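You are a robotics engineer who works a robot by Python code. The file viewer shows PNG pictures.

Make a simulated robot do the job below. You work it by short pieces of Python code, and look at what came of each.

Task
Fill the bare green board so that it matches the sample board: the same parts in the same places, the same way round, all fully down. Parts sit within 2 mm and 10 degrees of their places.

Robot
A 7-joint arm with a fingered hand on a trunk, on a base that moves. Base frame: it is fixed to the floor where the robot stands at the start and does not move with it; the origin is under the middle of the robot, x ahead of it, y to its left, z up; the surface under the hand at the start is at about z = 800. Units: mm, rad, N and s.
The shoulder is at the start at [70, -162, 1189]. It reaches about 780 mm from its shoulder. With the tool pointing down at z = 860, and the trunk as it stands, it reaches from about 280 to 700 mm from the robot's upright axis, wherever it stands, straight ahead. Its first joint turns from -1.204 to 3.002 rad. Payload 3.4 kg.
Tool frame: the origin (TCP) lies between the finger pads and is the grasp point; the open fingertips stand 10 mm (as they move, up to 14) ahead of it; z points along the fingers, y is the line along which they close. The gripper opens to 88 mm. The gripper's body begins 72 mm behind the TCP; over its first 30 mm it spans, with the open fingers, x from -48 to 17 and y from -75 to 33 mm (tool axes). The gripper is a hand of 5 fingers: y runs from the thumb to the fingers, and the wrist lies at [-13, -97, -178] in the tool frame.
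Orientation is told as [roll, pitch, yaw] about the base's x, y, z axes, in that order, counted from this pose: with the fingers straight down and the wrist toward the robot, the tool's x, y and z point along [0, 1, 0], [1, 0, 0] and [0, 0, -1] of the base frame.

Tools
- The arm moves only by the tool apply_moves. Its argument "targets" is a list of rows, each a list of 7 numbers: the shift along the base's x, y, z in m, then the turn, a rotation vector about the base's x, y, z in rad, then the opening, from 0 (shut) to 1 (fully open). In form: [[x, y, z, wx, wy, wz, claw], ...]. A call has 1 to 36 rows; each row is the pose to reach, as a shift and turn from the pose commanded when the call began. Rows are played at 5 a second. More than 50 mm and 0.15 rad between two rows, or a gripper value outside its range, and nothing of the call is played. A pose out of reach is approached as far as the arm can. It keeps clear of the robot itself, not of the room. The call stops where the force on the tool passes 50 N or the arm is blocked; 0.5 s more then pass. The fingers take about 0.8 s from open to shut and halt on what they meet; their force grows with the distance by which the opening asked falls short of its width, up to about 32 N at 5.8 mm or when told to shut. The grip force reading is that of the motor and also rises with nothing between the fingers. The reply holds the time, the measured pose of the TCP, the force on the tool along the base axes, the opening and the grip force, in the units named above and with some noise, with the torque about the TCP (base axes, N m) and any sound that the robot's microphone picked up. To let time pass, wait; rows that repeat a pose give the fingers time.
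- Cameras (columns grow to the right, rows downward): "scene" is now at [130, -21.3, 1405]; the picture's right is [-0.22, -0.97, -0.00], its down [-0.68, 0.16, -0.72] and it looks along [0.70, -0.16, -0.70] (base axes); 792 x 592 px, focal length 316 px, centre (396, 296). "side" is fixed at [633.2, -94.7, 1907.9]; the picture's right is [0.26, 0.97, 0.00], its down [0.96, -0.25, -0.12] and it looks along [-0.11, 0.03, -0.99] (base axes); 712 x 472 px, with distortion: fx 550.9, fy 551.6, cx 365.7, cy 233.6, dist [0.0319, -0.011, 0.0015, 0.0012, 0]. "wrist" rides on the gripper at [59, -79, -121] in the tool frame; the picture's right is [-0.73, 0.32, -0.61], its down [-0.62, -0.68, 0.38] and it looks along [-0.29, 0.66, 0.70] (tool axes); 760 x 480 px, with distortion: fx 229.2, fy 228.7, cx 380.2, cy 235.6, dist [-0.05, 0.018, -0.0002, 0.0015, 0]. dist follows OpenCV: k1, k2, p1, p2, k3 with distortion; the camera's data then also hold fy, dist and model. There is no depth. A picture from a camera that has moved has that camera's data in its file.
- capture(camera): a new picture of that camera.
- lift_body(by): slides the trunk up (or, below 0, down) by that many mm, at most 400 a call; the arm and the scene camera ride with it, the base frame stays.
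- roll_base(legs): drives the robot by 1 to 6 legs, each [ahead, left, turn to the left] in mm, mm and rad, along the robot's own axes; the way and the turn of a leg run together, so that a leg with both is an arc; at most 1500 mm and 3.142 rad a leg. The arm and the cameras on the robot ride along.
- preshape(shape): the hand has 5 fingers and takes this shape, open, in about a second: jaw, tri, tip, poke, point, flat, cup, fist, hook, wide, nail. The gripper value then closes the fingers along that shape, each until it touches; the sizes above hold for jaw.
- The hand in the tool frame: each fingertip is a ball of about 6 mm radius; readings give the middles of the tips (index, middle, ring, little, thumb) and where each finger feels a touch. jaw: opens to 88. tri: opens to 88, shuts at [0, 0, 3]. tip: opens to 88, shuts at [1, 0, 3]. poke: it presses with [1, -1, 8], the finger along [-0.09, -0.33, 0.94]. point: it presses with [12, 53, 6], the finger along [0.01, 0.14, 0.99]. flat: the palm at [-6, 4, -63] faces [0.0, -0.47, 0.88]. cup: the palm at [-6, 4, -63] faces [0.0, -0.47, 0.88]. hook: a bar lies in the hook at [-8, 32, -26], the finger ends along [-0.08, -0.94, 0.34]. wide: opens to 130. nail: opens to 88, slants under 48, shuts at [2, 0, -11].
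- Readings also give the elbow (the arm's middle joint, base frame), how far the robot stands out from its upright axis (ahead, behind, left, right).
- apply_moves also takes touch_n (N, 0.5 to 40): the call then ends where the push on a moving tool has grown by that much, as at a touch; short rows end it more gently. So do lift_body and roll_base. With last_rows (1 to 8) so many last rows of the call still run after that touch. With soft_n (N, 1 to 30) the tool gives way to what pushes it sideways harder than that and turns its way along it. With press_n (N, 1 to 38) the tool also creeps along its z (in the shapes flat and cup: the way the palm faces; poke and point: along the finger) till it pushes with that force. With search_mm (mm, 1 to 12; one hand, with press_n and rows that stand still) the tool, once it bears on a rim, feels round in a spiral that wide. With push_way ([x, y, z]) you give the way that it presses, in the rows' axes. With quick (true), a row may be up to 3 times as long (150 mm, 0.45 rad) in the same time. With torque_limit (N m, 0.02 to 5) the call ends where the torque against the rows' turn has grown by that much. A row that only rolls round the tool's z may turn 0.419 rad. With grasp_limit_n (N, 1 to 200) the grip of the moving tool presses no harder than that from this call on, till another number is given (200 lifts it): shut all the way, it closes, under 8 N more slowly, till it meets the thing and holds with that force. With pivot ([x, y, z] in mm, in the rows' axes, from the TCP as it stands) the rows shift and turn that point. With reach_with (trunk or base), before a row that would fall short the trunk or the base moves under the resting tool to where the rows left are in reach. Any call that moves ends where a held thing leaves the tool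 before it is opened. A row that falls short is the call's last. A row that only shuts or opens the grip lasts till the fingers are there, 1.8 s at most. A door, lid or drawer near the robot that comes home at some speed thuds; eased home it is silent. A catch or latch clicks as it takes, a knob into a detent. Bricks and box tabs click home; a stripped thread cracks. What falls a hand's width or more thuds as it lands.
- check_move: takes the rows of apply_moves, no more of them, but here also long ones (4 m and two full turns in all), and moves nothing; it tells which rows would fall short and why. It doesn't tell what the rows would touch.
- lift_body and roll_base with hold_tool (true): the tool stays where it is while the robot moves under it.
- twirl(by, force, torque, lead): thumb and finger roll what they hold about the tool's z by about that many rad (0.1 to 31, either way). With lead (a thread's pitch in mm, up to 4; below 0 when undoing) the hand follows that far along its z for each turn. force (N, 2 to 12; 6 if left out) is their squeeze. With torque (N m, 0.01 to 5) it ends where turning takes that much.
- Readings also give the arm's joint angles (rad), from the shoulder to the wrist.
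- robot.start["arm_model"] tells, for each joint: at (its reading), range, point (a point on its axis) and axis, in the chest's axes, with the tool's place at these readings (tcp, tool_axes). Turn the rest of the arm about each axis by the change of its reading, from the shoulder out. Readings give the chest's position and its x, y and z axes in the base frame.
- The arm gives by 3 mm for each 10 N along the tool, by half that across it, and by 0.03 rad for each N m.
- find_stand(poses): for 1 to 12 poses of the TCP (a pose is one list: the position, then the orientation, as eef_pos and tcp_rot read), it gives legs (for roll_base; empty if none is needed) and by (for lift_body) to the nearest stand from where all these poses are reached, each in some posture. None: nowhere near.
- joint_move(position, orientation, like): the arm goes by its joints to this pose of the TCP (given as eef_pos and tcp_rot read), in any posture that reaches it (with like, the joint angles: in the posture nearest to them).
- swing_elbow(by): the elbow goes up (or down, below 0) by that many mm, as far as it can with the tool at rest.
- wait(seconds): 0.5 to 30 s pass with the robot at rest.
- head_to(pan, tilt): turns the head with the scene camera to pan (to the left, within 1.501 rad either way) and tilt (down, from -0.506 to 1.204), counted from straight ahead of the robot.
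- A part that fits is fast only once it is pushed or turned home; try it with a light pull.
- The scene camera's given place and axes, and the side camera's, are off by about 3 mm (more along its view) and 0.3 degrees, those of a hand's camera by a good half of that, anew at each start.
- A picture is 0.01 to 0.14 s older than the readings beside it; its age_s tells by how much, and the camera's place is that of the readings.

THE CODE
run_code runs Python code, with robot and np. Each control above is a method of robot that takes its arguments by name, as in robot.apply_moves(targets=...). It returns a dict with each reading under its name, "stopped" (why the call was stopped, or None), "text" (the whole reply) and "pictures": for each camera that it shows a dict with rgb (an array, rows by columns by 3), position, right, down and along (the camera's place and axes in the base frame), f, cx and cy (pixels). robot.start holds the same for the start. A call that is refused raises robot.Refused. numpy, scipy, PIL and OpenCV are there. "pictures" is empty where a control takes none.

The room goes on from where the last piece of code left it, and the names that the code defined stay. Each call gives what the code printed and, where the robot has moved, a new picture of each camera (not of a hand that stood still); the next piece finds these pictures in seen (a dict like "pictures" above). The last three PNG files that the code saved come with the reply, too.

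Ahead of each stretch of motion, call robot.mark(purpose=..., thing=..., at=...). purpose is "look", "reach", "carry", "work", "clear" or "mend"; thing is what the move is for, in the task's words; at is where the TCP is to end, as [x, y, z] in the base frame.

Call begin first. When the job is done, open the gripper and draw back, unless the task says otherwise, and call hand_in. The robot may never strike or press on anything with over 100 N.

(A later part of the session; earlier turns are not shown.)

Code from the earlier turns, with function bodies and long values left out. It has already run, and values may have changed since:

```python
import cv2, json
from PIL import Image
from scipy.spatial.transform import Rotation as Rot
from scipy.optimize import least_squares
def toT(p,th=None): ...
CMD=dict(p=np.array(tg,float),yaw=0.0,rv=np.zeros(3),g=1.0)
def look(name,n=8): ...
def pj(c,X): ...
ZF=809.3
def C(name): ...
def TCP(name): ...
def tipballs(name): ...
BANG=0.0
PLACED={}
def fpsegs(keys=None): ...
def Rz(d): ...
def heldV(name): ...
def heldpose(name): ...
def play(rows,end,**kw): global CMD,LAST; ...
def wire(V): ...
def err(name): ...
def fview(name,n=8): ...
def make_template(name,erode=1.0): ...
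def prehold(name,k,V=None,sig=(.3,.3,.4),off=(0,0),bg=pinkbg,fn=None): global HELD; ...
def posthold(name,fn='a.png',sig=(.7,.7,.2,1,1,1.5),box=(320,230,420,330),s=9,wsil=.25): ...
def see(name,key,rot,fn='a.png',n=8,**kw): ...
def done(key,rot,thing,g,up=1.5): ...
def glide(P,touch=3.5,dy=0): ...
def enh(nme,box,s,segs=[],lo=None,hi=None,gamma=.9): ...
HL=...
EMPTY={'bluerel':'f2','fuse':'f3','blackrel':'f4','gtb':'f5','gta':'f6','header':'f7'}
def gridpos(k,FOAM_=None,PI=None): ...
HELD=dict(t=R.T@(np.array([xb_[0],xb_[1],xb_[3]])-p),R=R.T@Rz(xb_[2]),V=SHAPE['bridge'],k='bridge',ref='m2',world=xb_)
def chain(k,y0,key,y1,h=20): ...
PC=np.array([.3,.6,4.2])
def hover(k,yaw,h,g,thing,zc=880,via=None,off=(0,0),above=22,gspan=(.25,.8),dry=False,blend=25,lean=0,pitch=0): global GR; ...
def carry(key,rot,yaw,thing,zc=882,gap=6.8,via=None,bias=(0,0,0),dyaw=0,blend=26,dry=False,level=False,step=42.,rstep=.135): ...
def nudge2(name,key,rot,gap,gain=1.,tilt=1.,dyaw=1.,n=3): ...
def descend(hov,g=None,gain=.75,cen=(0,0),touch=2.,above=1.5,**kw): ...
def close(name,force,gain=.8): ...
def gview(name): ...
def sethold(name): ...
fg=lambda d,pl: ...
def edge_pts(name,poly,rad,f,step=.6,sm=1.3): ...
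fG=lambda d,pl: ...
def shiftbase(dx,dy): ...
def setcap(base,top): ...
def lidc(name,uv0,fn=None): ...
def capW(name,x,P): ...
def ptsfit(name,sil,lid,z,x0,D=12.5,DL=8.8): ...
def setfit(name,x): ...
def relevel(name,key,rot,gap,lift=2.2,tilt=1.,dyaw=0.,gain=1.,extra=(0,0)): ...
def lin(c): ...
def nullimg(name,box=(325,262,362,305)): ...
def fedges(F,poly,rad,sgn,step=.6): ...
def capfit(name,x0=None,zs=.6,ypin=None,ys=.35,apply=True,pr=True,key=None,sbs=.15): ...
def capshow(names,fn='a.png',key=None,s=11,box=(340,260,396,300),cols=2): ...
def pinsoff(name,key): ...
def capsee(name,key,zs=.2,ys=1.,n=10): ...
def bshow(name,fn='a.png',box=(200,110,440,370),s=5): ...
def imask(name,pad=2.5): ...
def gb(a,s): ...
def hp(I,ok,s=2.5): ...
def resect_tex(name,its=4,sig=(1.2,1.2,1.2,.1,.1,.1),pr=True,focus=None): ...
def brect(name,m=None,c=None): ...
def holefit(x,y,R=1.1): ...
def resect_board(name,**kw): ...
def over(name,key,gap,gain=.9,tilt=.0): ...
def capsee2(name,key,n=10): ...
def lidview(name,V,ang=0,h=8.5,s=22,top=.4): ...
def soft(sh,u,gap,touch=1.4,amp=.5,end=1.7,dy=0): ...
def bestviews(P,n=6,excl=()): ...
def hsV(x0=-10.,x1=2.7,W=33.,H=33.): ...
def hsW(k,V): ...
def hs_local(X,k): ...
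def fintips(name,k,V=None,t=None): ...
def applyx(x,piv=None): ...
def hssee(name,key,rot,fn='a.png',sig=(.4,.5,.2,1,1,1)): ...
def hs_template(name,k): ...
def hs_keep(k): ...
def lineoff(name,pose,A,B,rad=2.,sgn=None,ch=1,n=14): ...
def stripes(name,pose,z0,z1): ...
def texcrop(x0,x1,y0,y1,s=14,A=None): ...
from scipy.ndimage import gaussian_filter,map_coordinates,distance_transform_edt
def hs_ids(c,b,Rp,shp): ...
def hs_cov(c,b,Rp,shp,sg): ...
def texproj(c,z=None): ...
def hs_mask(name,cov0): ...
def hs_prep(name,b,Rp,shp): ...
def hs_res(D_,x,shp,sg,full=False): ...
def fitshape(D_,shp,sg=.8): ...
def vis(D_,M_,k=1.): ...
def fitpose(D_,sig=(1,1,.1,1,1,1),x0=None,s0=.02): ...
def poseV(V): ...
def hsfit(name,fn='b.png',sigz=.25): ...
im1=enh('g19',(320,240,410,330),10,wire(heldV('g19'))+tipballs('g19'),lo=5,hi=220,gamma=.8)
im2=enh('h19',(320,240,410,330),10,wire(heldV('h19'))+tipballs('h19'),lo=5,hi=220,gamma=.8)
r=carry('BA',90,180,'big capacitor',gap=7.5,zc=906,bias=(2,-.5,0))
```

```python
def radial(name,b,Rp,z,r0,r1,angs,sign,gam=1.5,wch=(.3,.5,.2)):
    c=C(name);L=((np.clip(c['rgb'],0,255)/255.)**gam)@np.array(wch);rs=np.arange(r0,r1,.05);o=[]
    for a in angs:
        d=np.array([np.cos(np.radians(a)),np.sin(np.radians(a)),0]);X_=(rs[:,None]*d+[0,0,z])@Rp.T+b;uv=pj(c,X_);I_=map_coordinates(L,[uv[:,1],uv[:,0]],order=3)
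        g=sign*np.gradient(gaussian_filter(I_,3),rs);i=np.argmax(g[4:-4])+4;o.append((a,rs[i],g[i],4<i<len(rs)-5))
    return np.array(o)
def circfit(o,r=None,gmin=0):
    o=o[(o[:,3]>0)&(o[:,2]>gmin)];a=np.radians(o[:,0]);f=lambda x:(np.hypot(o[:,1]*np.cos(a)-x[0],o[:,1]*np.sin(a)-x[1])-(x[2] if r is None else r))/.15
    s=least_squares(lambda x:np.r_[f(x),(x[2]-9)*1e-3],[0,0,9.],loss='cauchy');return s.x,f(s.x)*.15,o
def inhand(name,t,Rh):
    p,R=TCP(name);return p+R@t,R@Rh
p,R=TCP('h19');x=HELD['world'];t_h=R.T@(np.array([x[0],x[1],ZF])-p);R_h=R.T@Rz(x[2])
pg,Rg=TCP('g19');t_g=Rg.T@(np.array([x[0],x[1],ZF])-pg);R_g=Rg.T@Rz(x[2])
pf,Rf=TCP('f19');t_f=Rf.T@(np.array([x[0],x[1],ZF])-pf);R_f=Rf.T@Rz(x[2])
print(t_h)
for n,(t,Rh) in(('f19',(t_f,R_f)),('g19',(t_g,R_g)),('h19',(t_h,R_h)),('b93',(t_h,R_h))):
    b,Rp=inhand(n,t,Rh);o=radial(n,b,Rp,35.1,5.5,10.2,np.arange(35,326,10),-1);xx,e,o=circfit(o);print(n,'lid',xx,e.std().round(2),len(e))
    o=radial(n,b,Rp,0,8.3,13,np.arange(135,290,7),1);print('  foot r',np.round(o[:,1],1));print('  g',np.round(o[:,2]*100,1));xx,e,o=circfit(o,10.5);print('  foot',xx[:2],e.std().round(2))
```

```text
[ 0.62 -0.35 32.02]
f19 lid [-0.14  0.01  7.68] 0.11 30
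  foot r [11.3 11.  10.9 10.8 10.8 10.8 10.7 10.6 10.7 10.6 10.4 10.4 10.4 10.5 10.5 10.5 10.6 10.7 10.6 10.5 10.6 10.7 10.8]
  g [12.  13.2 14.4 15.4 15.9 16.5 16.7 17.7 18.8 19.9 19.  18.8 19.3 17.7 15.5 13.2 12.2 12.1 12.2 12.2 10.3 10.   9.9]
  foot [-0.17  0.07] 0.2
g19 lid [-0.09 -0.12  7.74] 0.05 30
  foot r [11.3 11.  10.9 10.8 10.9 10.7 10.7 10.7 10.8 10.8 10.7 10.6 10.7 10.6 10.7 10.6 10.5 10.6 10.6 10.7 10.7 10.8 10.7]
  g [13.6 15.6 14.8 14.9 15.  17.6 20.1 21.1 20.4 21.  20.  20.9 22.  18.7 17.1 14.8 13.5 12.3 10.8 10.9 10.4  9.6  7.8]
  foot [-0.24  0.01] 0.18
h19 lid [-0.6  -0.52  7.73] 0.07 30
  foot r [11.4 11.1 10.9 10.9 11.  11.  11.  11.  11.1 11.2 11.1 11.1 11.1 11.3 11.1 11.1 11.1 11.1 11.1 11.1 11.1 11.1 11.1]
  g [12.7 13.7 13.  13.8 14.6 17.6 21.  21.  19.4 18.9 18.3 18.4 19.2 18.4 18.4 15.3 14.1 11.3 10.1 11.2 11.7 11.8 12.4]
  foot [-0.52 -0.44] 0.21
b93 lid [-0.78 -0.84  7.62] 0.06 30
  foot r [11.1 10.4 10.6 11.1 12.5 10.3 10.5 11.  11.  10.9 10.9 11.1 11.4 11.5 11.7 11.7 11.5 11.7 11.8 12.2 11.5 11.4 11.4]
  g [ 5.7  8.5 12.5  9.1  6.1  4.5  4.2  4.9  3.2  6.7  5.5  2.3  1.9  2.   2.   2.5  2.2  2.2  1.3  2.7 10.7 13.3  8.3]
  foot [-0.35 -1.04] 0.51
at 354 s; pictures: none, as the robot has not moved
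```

```python
def unwrap(name,b,Rp,R0=10.65,ang=(150,285),zs=np.arange(30,0,-.25),ds=np.arange(-3,3,.05)):
    c=C(name);cam=Rp.T@(toT(c['position'])-b);a0=np.arctan2(cam[1],cam[0])-np.arccos(R0/np.hypot(cam[0],cam[1]));n=np.array([np.cos(a0),np.sin(a0),0]);P=[];meta=[]
    for z in zs:P.append((R0+ds)[:,None]*n+[0,0,z]);meta.append((z,np.degrees(a0)%360))
    for a in np.arange(np.degrees(a0)%360,ang[1],1.3):d=np.array([np.cos(np.radians(a)),np.sin(np.radians(a)),0]);P.append((R0+ds)[:,None]*d);meta.append((0,a))
    P=np.array(P);uv=pj(c,P.reshape(-1,3)@Rp.T+b);L=(np.clip(c['rgb'],0,255)/255.)**1.5
    I_=np.stack([map_coordinates(L[...,k],[uv[:,1],uv[:,0]],order=3) for k in range(3)],-1).reshape(*P.shape[:2],3);return I_,np.array(meta),ds
def uwshow(items,fn='a.png'):
    out=[]
    for n,b,Rp in items:
        I_,meta,ds=unwrap(n,b,Rp);I_=I_[:228];g=np.gradient(gaussian_filter(I_@[.3,.5,.2],(2,3)),axis=1);e=np.argmax(g[:,25:95],1)+25
        im=(np.clip(I_/np.maximum(gaussian_filter(I_.max((1,2)),4),1e-3)[:,None,None],0,1)**(1/1.5)*255).astype(np.uint8);im=cv2.resize(im,None,fx=3,fy=4,interpolation=cv2.INTER_LINEAR)
        im[:,180]=(255,255,0)
        for i,j in enumerate(e):cv2.circle(im,(int(j*3+1),i*4+2),1,(255,0,0),-1)
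        for i in range(0,len(I_),16):cv2.putText(im,'%d/%d'%tuple(meta[i]),(2,i*4+10),0,.4,(255,255,255),1)
        cv2.putText(im,n,(280,14),0,.55,(0,0,255),1);out.append(im)
    hh=min(len(q) for q in out);Image.fromarray(np.hstack([q[:hh] for q in out])).save(fn)
uwshow([('f19',*inhand('f19',t_f,R_f)),('g19',*inhand('g19',t_g,R_g)),('h19',*inhand('h19',t_h,R_h)),('b93',*inhand('b93',t_h,R_h))])
```

```text
at 354 s; pictures: a.png
```

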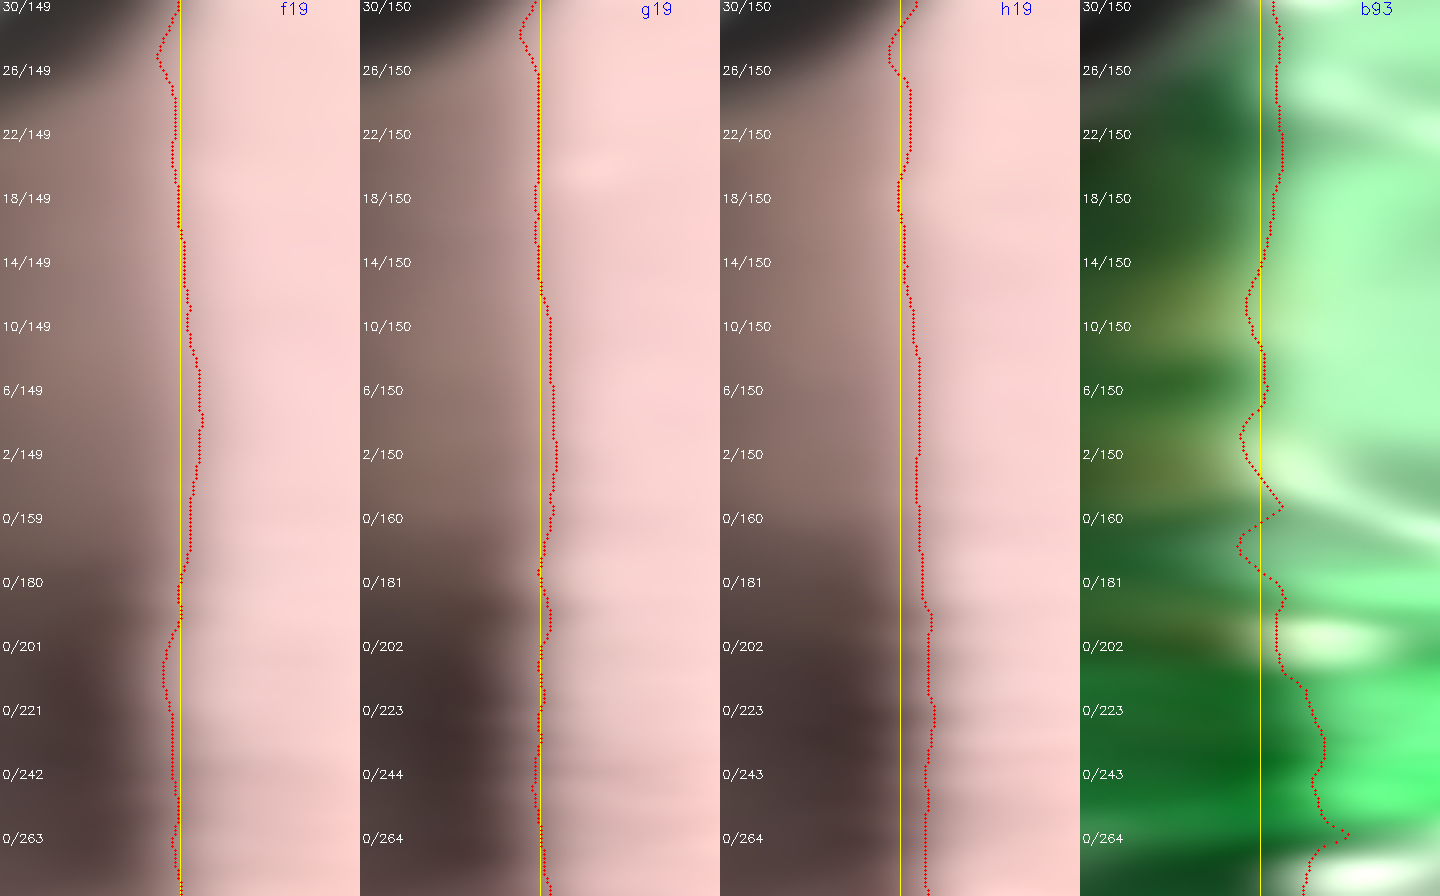

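```python
def sethand(foot,lid,t=None,Rh=None,dz=0):
    t=t_h if t is None else t;Rh=R_h if Rh is None else Rh;ax=np.r_[np.array(lid)-foot,35.1];ax/=np.linalg.norm(ax);w=np.cross([0,0,1.],ax)
    HELD['t']=t+Rh@np.r_[foot,dz];HELD['R']=Rh@Rot.from_rotvec(w).as_matrix()
def capview(name,key):
    c=look(name,8);c['placed']=dict(PLACED);c['held']=heldV(name);resect_board(name)
    if LAST['stopped']:CMD['p'][2]=.7*TCP(name)[0][2]+.3*LAST['eef_pos'][2];c['cmd']=dict(CMD)
    b,Rp=inhand(name,t_h,R_h);xx,e,o=circfit(radial(name,b,Rp,35.1,5.5,10.2,LIDANG,-1));print('lid in hand',xx-LID0,e.std().round(2));b,Rp=heldpose(name)
    print('pins',pinsoff(name,key),'rot',np.degrees(Rot.from_matrix(Rp@Rz(BANG+ROTC).T).as_rotvec()),'arm err',err(name))
    Image.fromarray(np.hstack([enh(name,(320,240,410,330),10,s_,lo=5,hi=200,gamma=.75) for s_ in([],wire(heldV(name))+[(q,(255,255,0)) for q in fpsegs(['BA','BB'])])])).save('a.png')
LID0=np.array([-.1,-.08,7.72]);LIDANG=np.arange(35,326,10);ROTC=90
sethand(np.array([-.25,-.85]),(-.6,-.66),dz=-.15);print(pinsoff('b93','BA'))
r=nudge2('b93','BA',90,5.4,gain=.9,tilt=0,dyaw=0)
capview('b94','BA');uwshow([('g19',*inhand('g19',t_g,R_g)),('b93',*heldpose('b93')),('b94',*heldpose('b94'))],'b.png')
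```

```text
(array([0.2 , 2.61]), np.float64(7.249843468519998))
shift [-0.17 -2.35 -1.85] turn [-0.  0. -0.]
t 354.8 stop None eef [583.06 372.26 860.5 ] F [-0.14  0.69 -0.3 ] M [0.0, -0.02, -0.02] open 17.2 gf 7.1 tips [-0.1, 13.0, 3.4] [0.0, -16.5, 2.0] q [1.058, 0.424, -1.772, 1.244, -1.264, 1.237, 1.175] cz 1327.1
   > touch: [[-0.7, 9.2, 2.5], -, -, -, [0.2, -12.1, 1.3]]
   > joints allow a turn about the tool's z of: [1.396, -3.491]
b94 tcp [584.55 373.03 860.46] [   1.01    0.82 -179.29] cmd [585.83 370.91 861.75] 180.99508802784555
b94 tex d [ 0.59 -0.69  0.75  0.01 -0.04  0.01] n 5867 last step 0.0 tcp [583.39 373.33 860.59]
lid in hand [-0.7  -0.76 -0.1 ] 0.06
pins (array([ 0.22, -0.43]), np.float64(4.232982444988579)) rot [ 0.07 -1.01  0.78] arm err [-2.45  2.42 -1.16 -0.29]
at 355 s; pictures: scene, wrist, side, a.png, b.png
```

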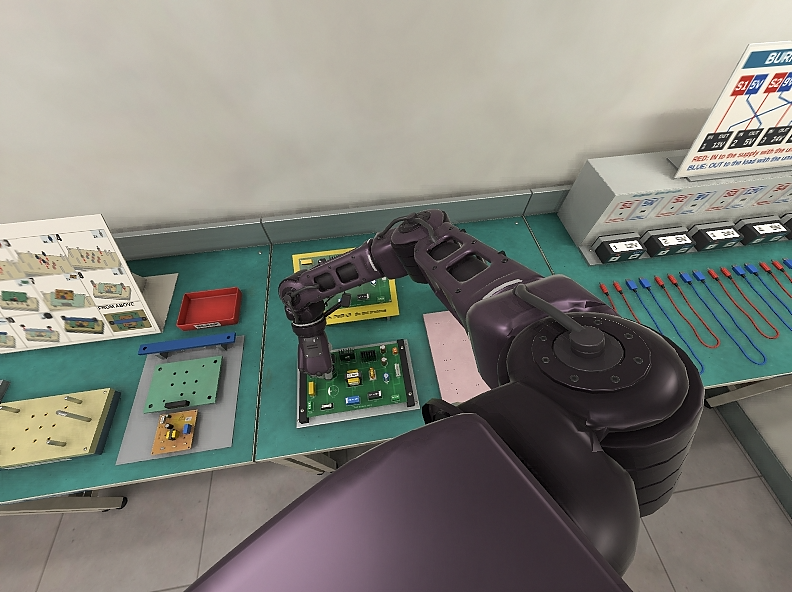

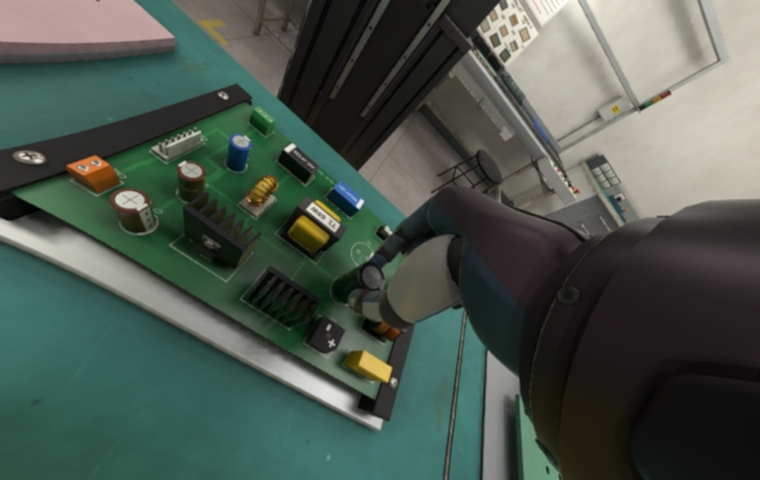

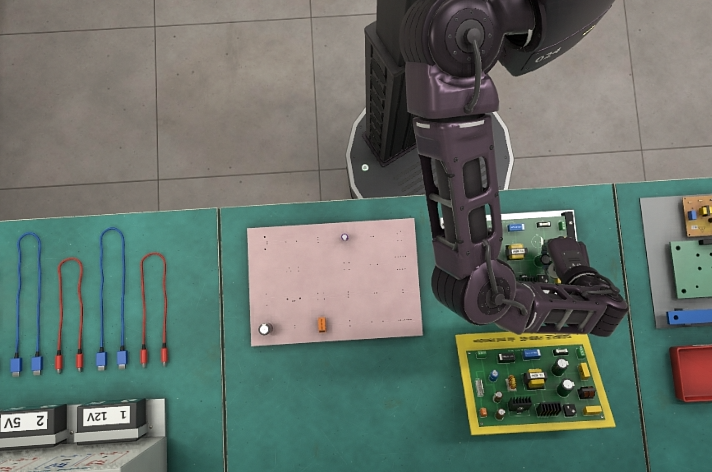

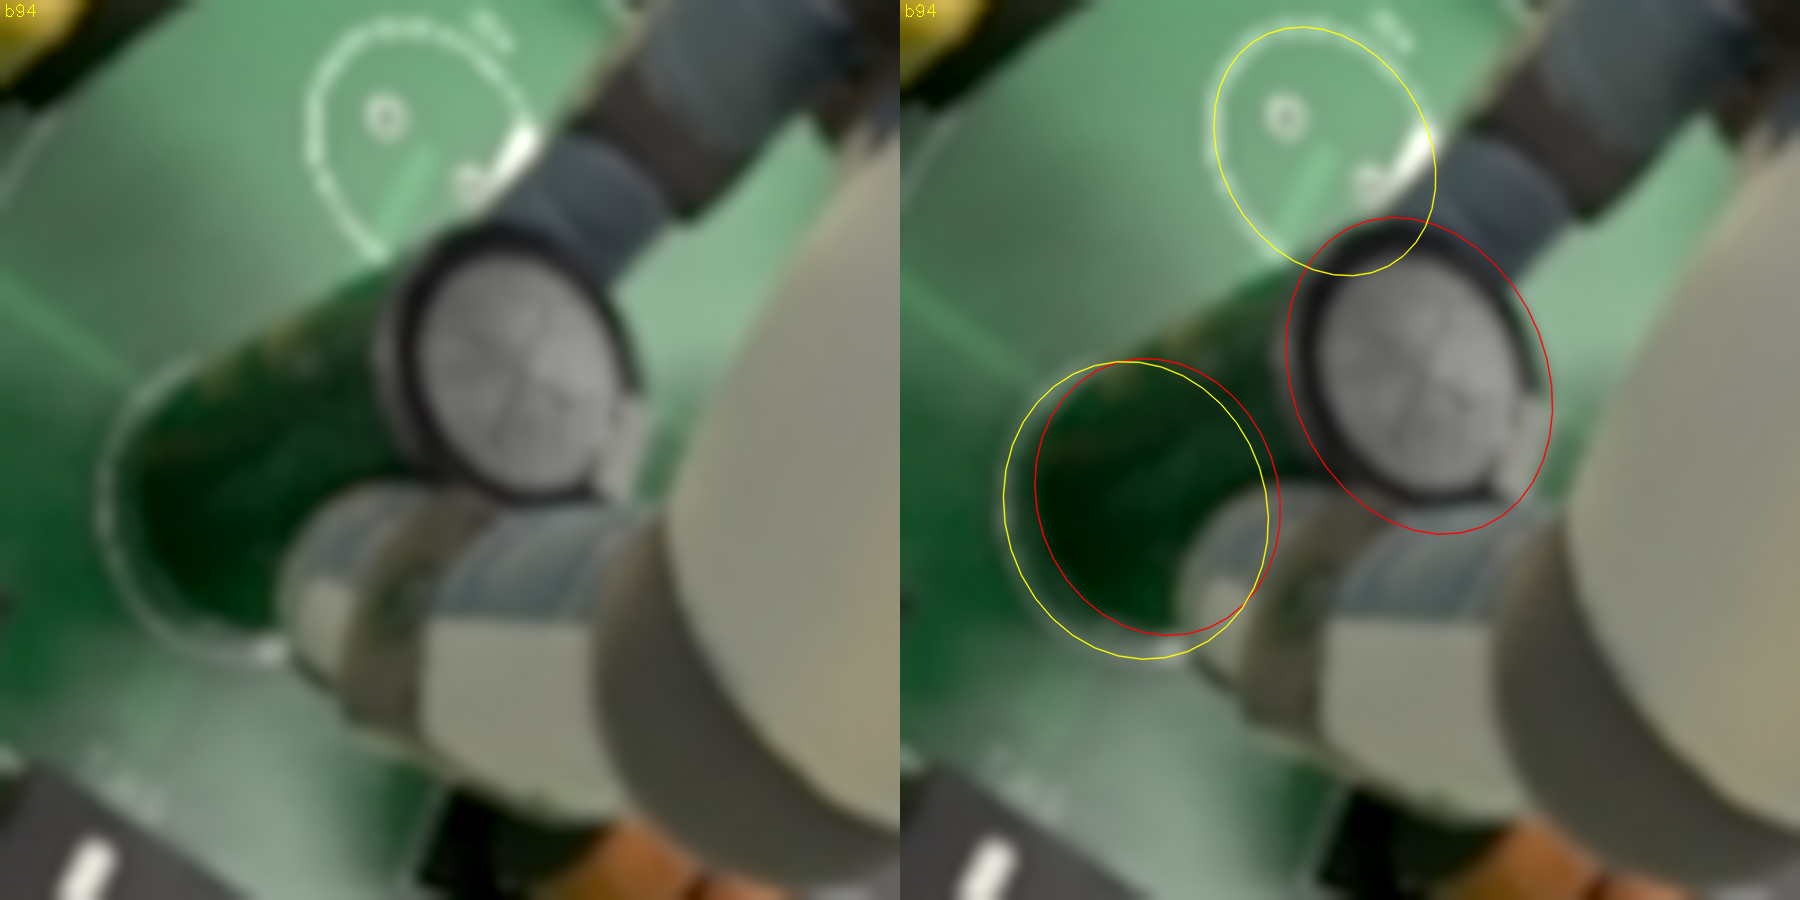

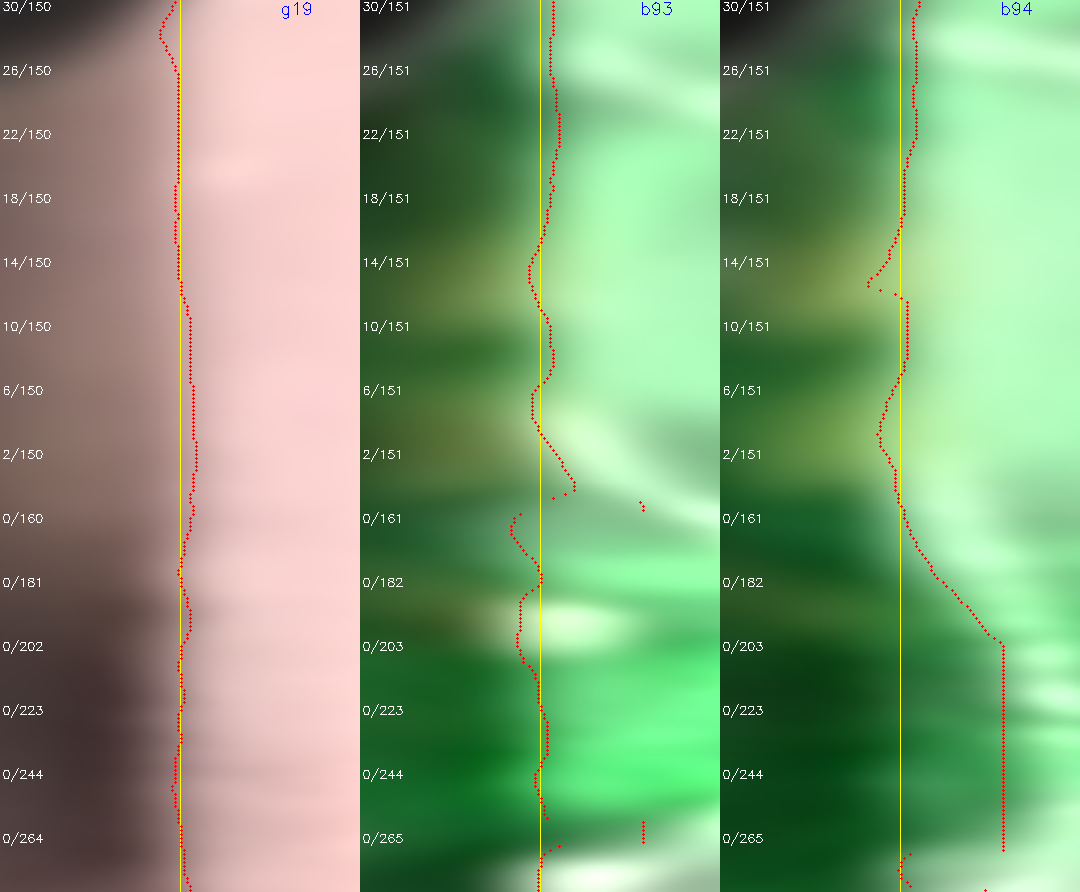

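```python
r=glide([[-.15,.3,.05],[-.2,.4,-.3],[-.2,.5,-.7],[-.2,.65,-1.1],[-.2,.7,-1.7],[-.2,.6,-2.5],[-.2,.5,-3.4],[-.2,.5,-4.3],[-.2,.5,-5.2],[-.2,.5,-6.1]],2.0)
capview('b95','BA')
```

```text
t 357.6 stop stopped in row 10: the force on the tool changed by as much as was asked; the commanded pose now lies on the row's line, as far along as the tool got eef [582.39 373.05 855.9 ] F [0.59 0.12 2.2 ] M [0.0, 0.01, -0.01] open 17.1 gf 7.1 tips [-0.1, 13.0, 3.4] [0.1, -16.2, 2.1] q [1.049, 0.415, -1.772, 1.227, -1.265, 1.234, 1.162] cz 1327.1
   > touch: [[0.6, 8.9, 2.7], -, -, -, [-0.2, -11.7, 2.2]]
   > joints allow a turn about the tool's z of: [1.222, -3.491]
   > stopped in row 10: the force on the tool changed by as much as was asked; the commanded pose now lies on the row's line, as far along as the tool got
b95 tcp [582.44 371.79 855.11] [   1.03    0.85 -179.24] cmd [585.63 371.41 855.24] 180.99508802784555
b95 tex d [ 1.32  1.22 -0.78  0.02 -0.07  0.01] n 5632 last step 0.0 tcp [583.3  373.5  856.07]
lid in hand [-0.37 -0.65 -0.04] 0.08
pins (array([ 0.14, -0.25]), np.float64(-0.2887638741792671)) rot [ 0.08 -1.02  0.81] arm err [-2.33  2.09  0.05 -0.27]
at 358 s; pictures: scene, wrist, side, a.png
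```

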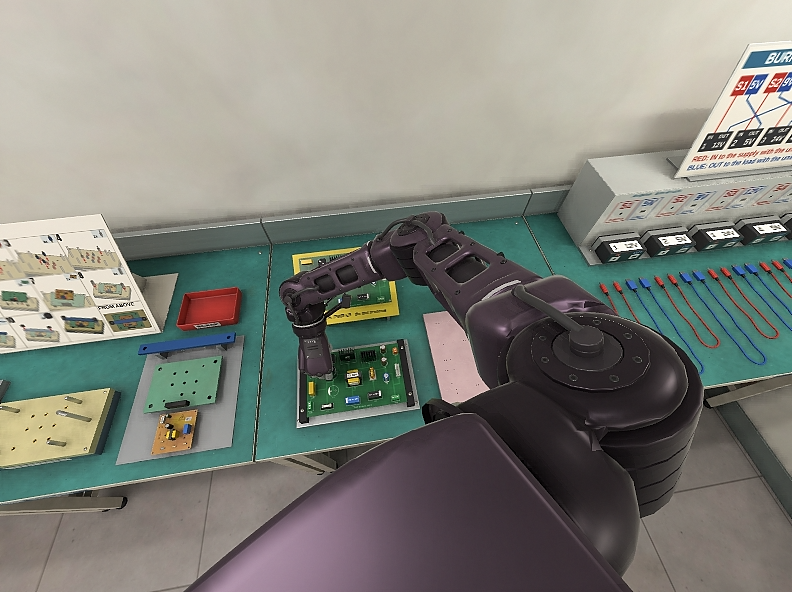

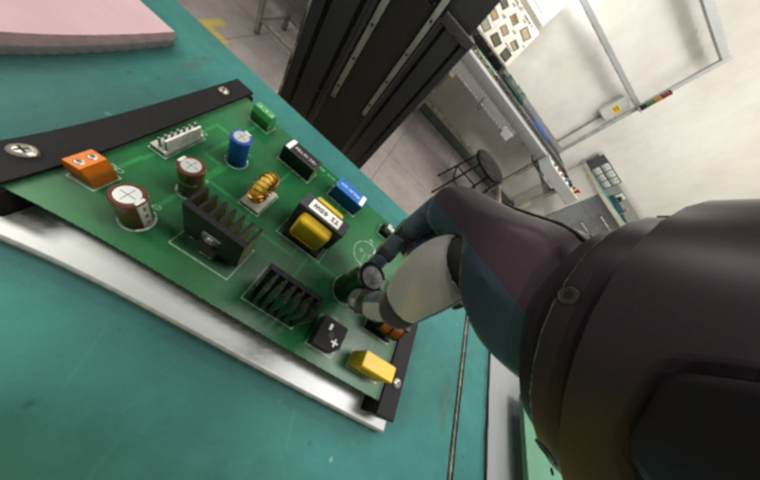

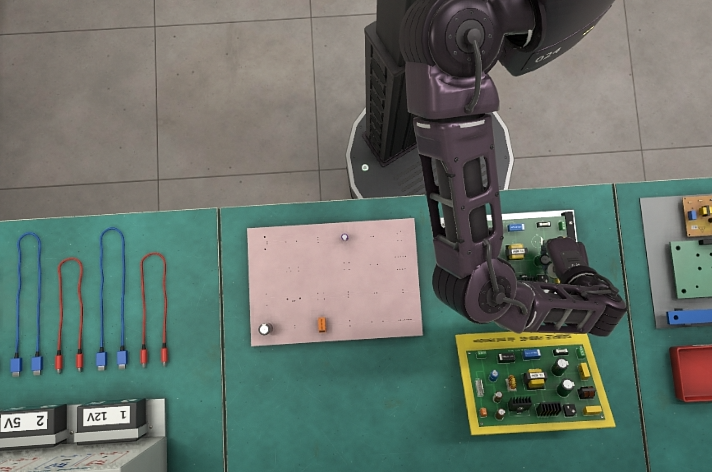

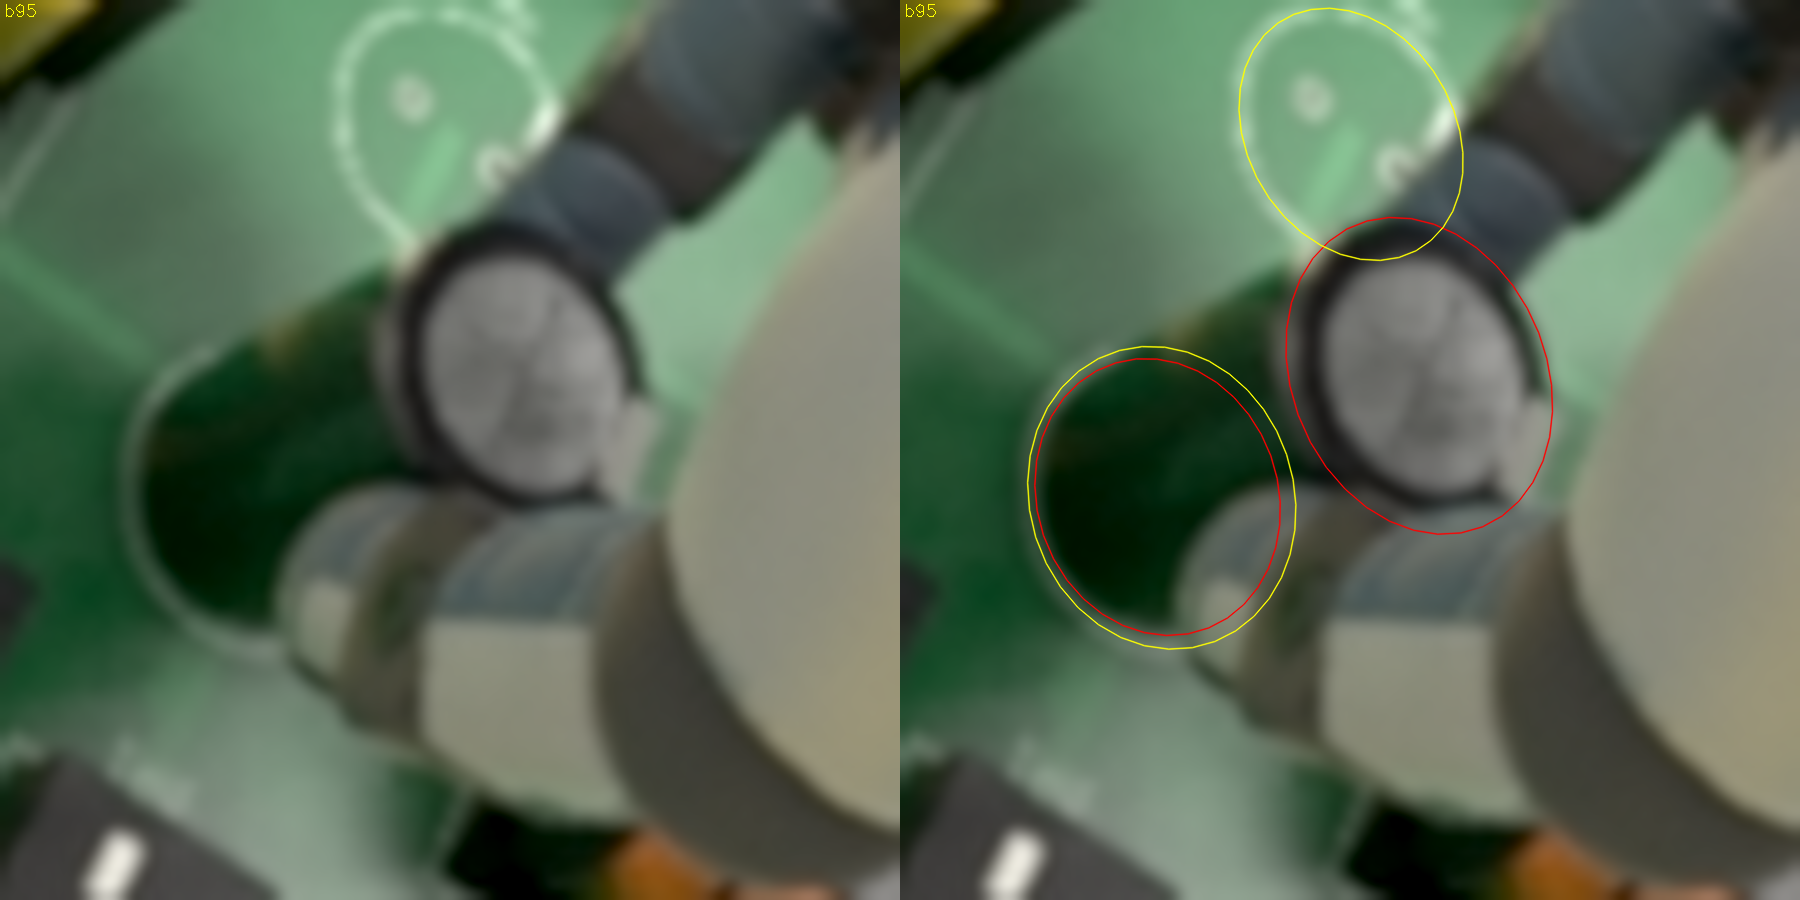

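```python
r=done('BA',90,'big capacitor',.36,up=1.5)
EMPTY['biga']='f20';HL['biga']=[(5,0),(-5,0)]
for y0 in(190,200,210,220,230,240,255,270):print(y0,y0-90,chain('bigb',y0,'BB',y0-90,33)[:120])
```

```text
t 358.3 stop None eef [582.75 372.81 856.6 ] F [ 0.27 -0.35  0.3 ] M [-0.01, 0.0, -0.02] open 24.0 gf 0.1 tips [-0.1, 17.7, 4.5] [-0.3, -21.3, 3.3] q [1.051, 0.419, -1.772, 1.232, -1.265, 1.236, 1.166] cz 1327.1
   > joints allow a turn about the tool's z of: [1.396, -3.491]
190 100 (pick rows<=11) would fall short: row 10 (row 10: joint 6 at its end (1 is at the shoulder); short by 16.0 mm and 0.0 ra
200 110 OK
210 120 OK
220 130 OK
230 140 OK
240 150 OK
255 165 OK
270 180 OK
at 358 s; pictures: scene, wrist, side
```

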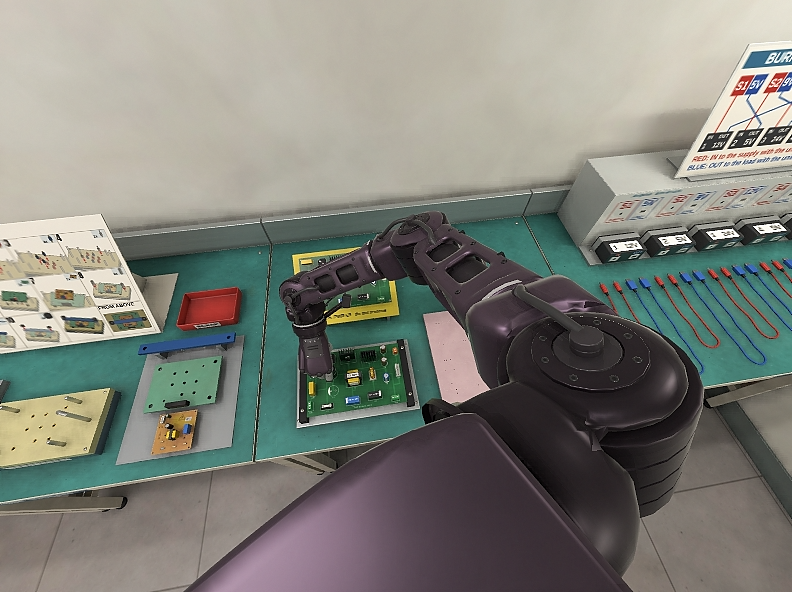

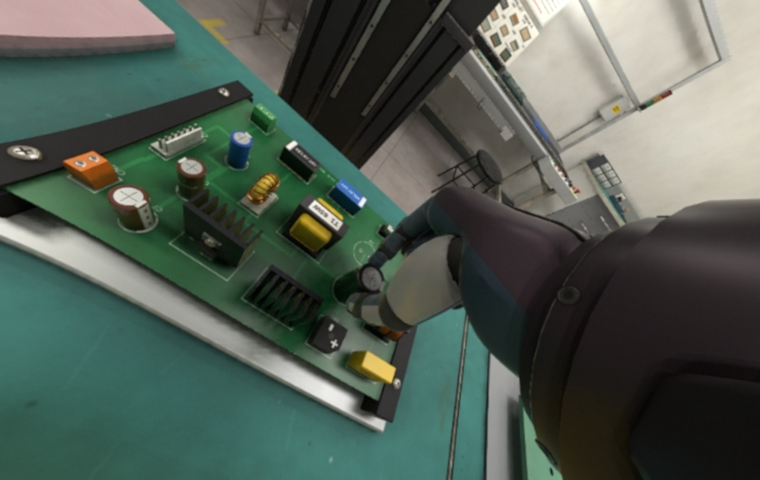

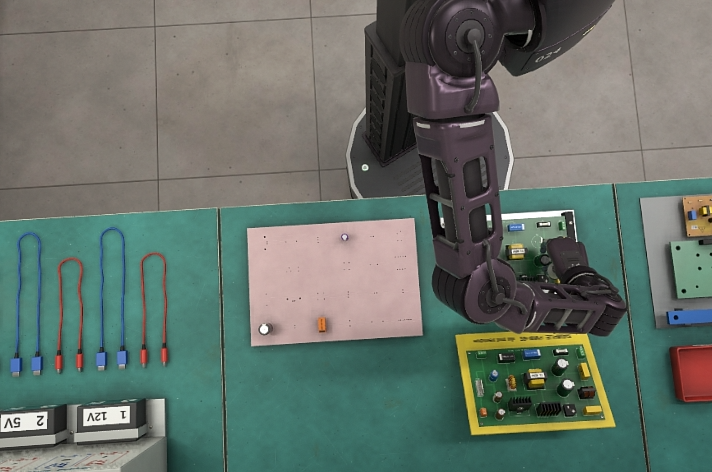

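```python
r=hover('bigb',215,33,.36,'big capacitor',zc=896,above=22)
if r is not None:
    fview('f20');prehold('f20','bigb',sig=(.03,.03,.01),fn='a.png')
```

```text
17 every row is in reach
t 362.9 stop None eef [ 683.57 -164.95  867.5 ] F [ 0.67 -0.27 -0.1 ] M [0.03, -0.02, 0.0] open 31.0 gf 0.1 tips [-1.1, 21.9, 4.1] [-0.2, -22.8, 2.3] q [0.995, 1.19, -2.114, 0.862, -1.292, 1.201, -0.456] cz 1329.8
   > joints allow a turn about the tool's z of: [0.349, -1.571]
f20 tcp [ 682.69 -164.39  868.75] [   0.1     0.04 -145.14] cmd [ 685.22 -167.19  865.53] 215.18792474200018
f20 d [-1.29  0.52  0.4  -0.01  0.    0.07] tcp [ 683.36 -164.52  867.51] edges 49 board 0 holes 20 0.08 sil 1 sd z 0.24
    f20:143/0.16
off grid [ 0.01  0.05 -0.  ]
at 363 s; pictures: scene, wrist, side, a.png
```

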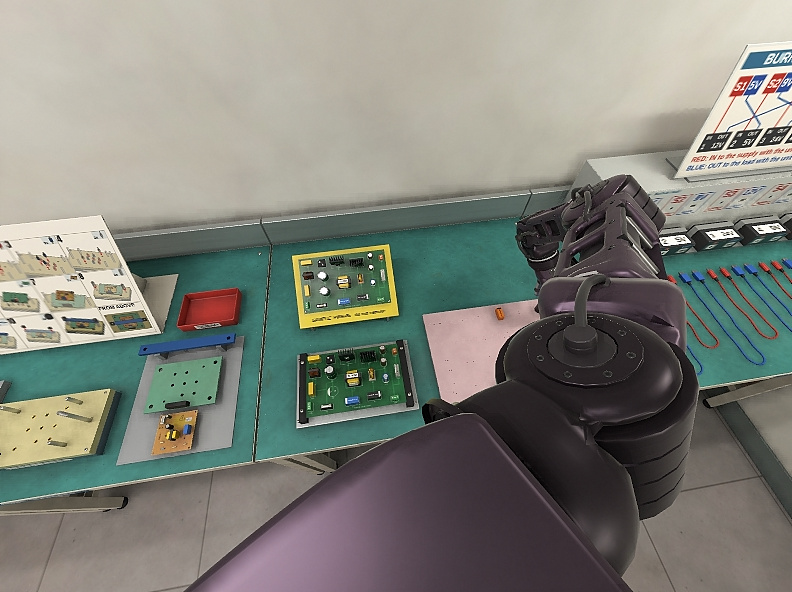

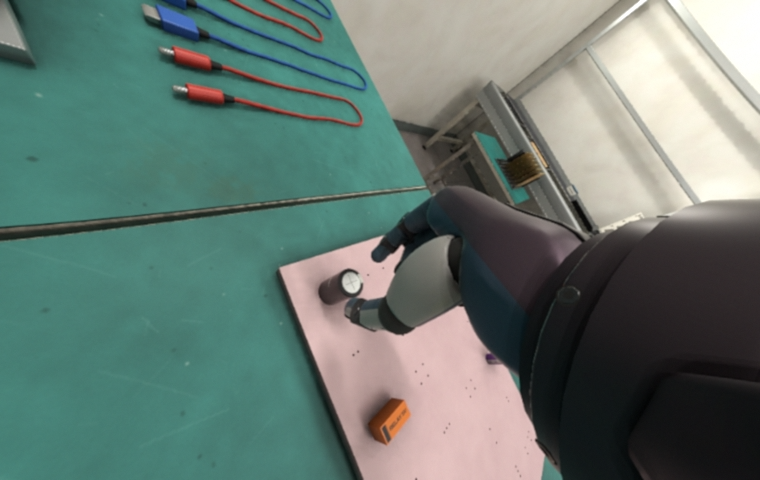

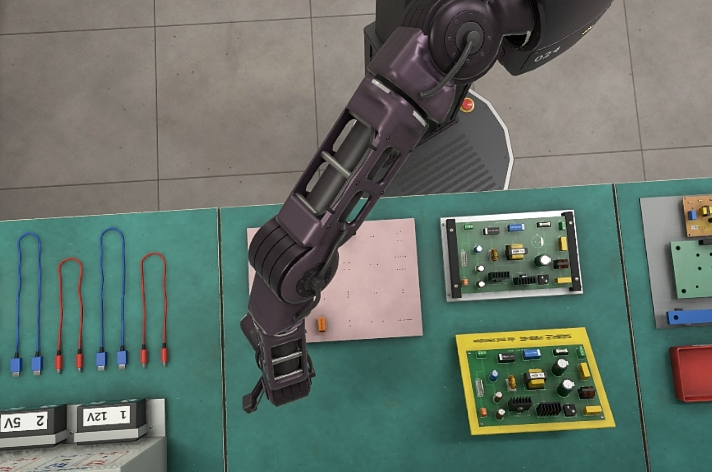

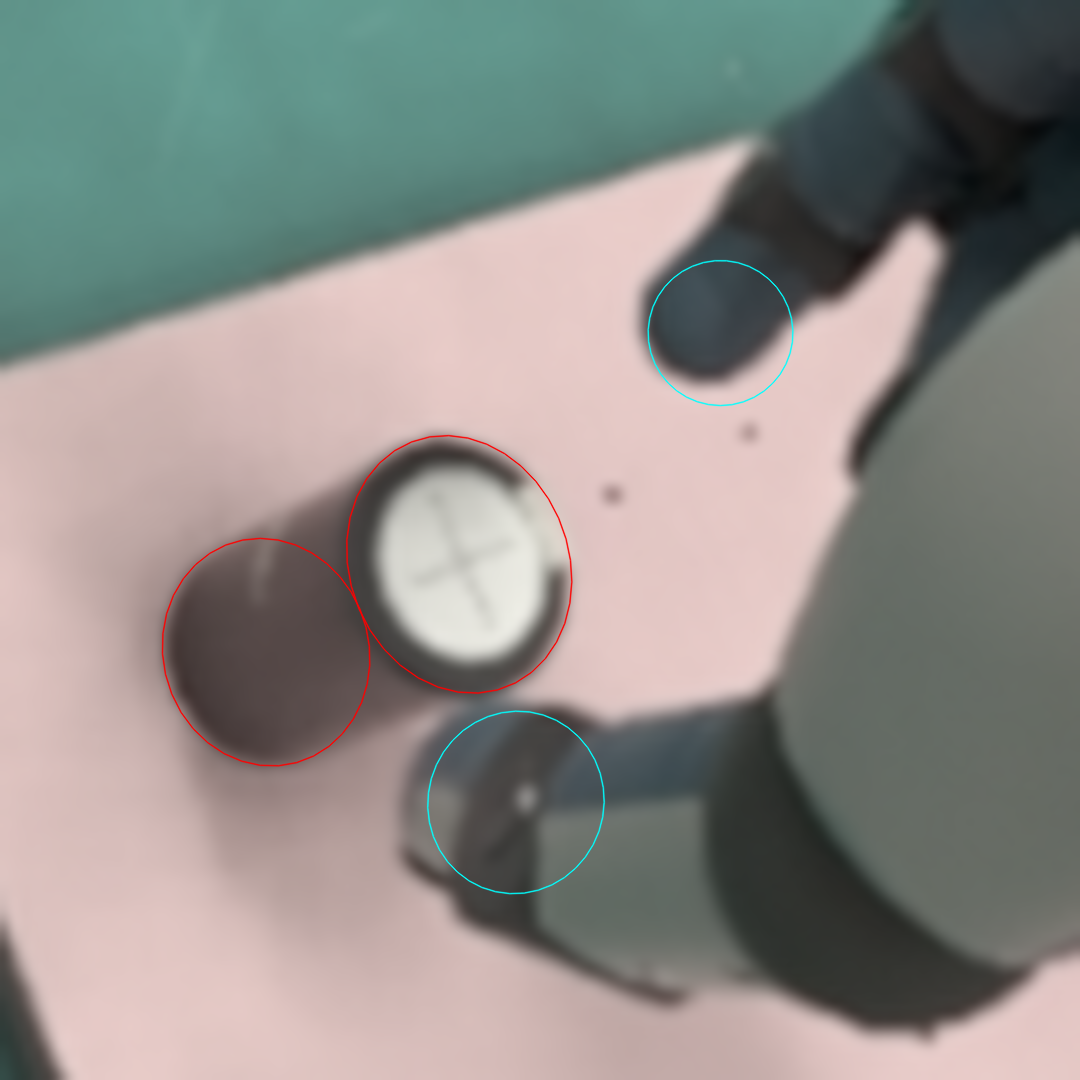

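```python
print((pj(C('f20'),[np.r_[gridpos('bigb'),ZF]+[-9.3,0,35]])-[300,220]+.5)*9)
r=descend('f20',gain=.9)
if r is not None:
    gview('g20');sethold('g20');make_template('g20');print(GR['T'],HELD['t'])
    Image.fromarray(enh('g20',(320,240,410,330),10,wire(heldV('g20'))+tipballs('g20'),lo=5,hi=220,gamma=.8)).save('a.png')
```

```text
[[546.41 523.56]]
hover err [-1.86  2.67  1.98 -0.28] aim [ 686.91 -169.54  844.24  215.19]
t 364.4 stop None eef [ 684.12 -167.19  845.2 ] F [-0.45 -0.29  0.  ] M [-0.02, 0.01, -0.01] open 31.0 gf 0.0 tips [-1.1, 21.9, 4.1] [-0.2, -22.8, 2.3] q [0.866, 1.084, -2.077, 0.665, -1.192, 1.18, -0.553] cz 1329.8
   > joints allow a turn about the tool's z of: [0.175, -1.571]
g20 tcp [ 684.09 -166.28  843.36] [   0.09    0.1  -145.08] cmd [ 686.91 -169.54  844.24] 215.18792474200018
g20 d [-0.92 -0.16  0.   -0.01 -0.05  0.04] tcp [ 684.56 -166.76  842.96] edges 33 board 0 holes 15 0.09 sil 1 sd z 0.26
[ 685.23 -167.14  843.53  215.19] [ 0.98  0.32 32.43]
at 364 s; pictures: scene, wrist, side, a.png
```

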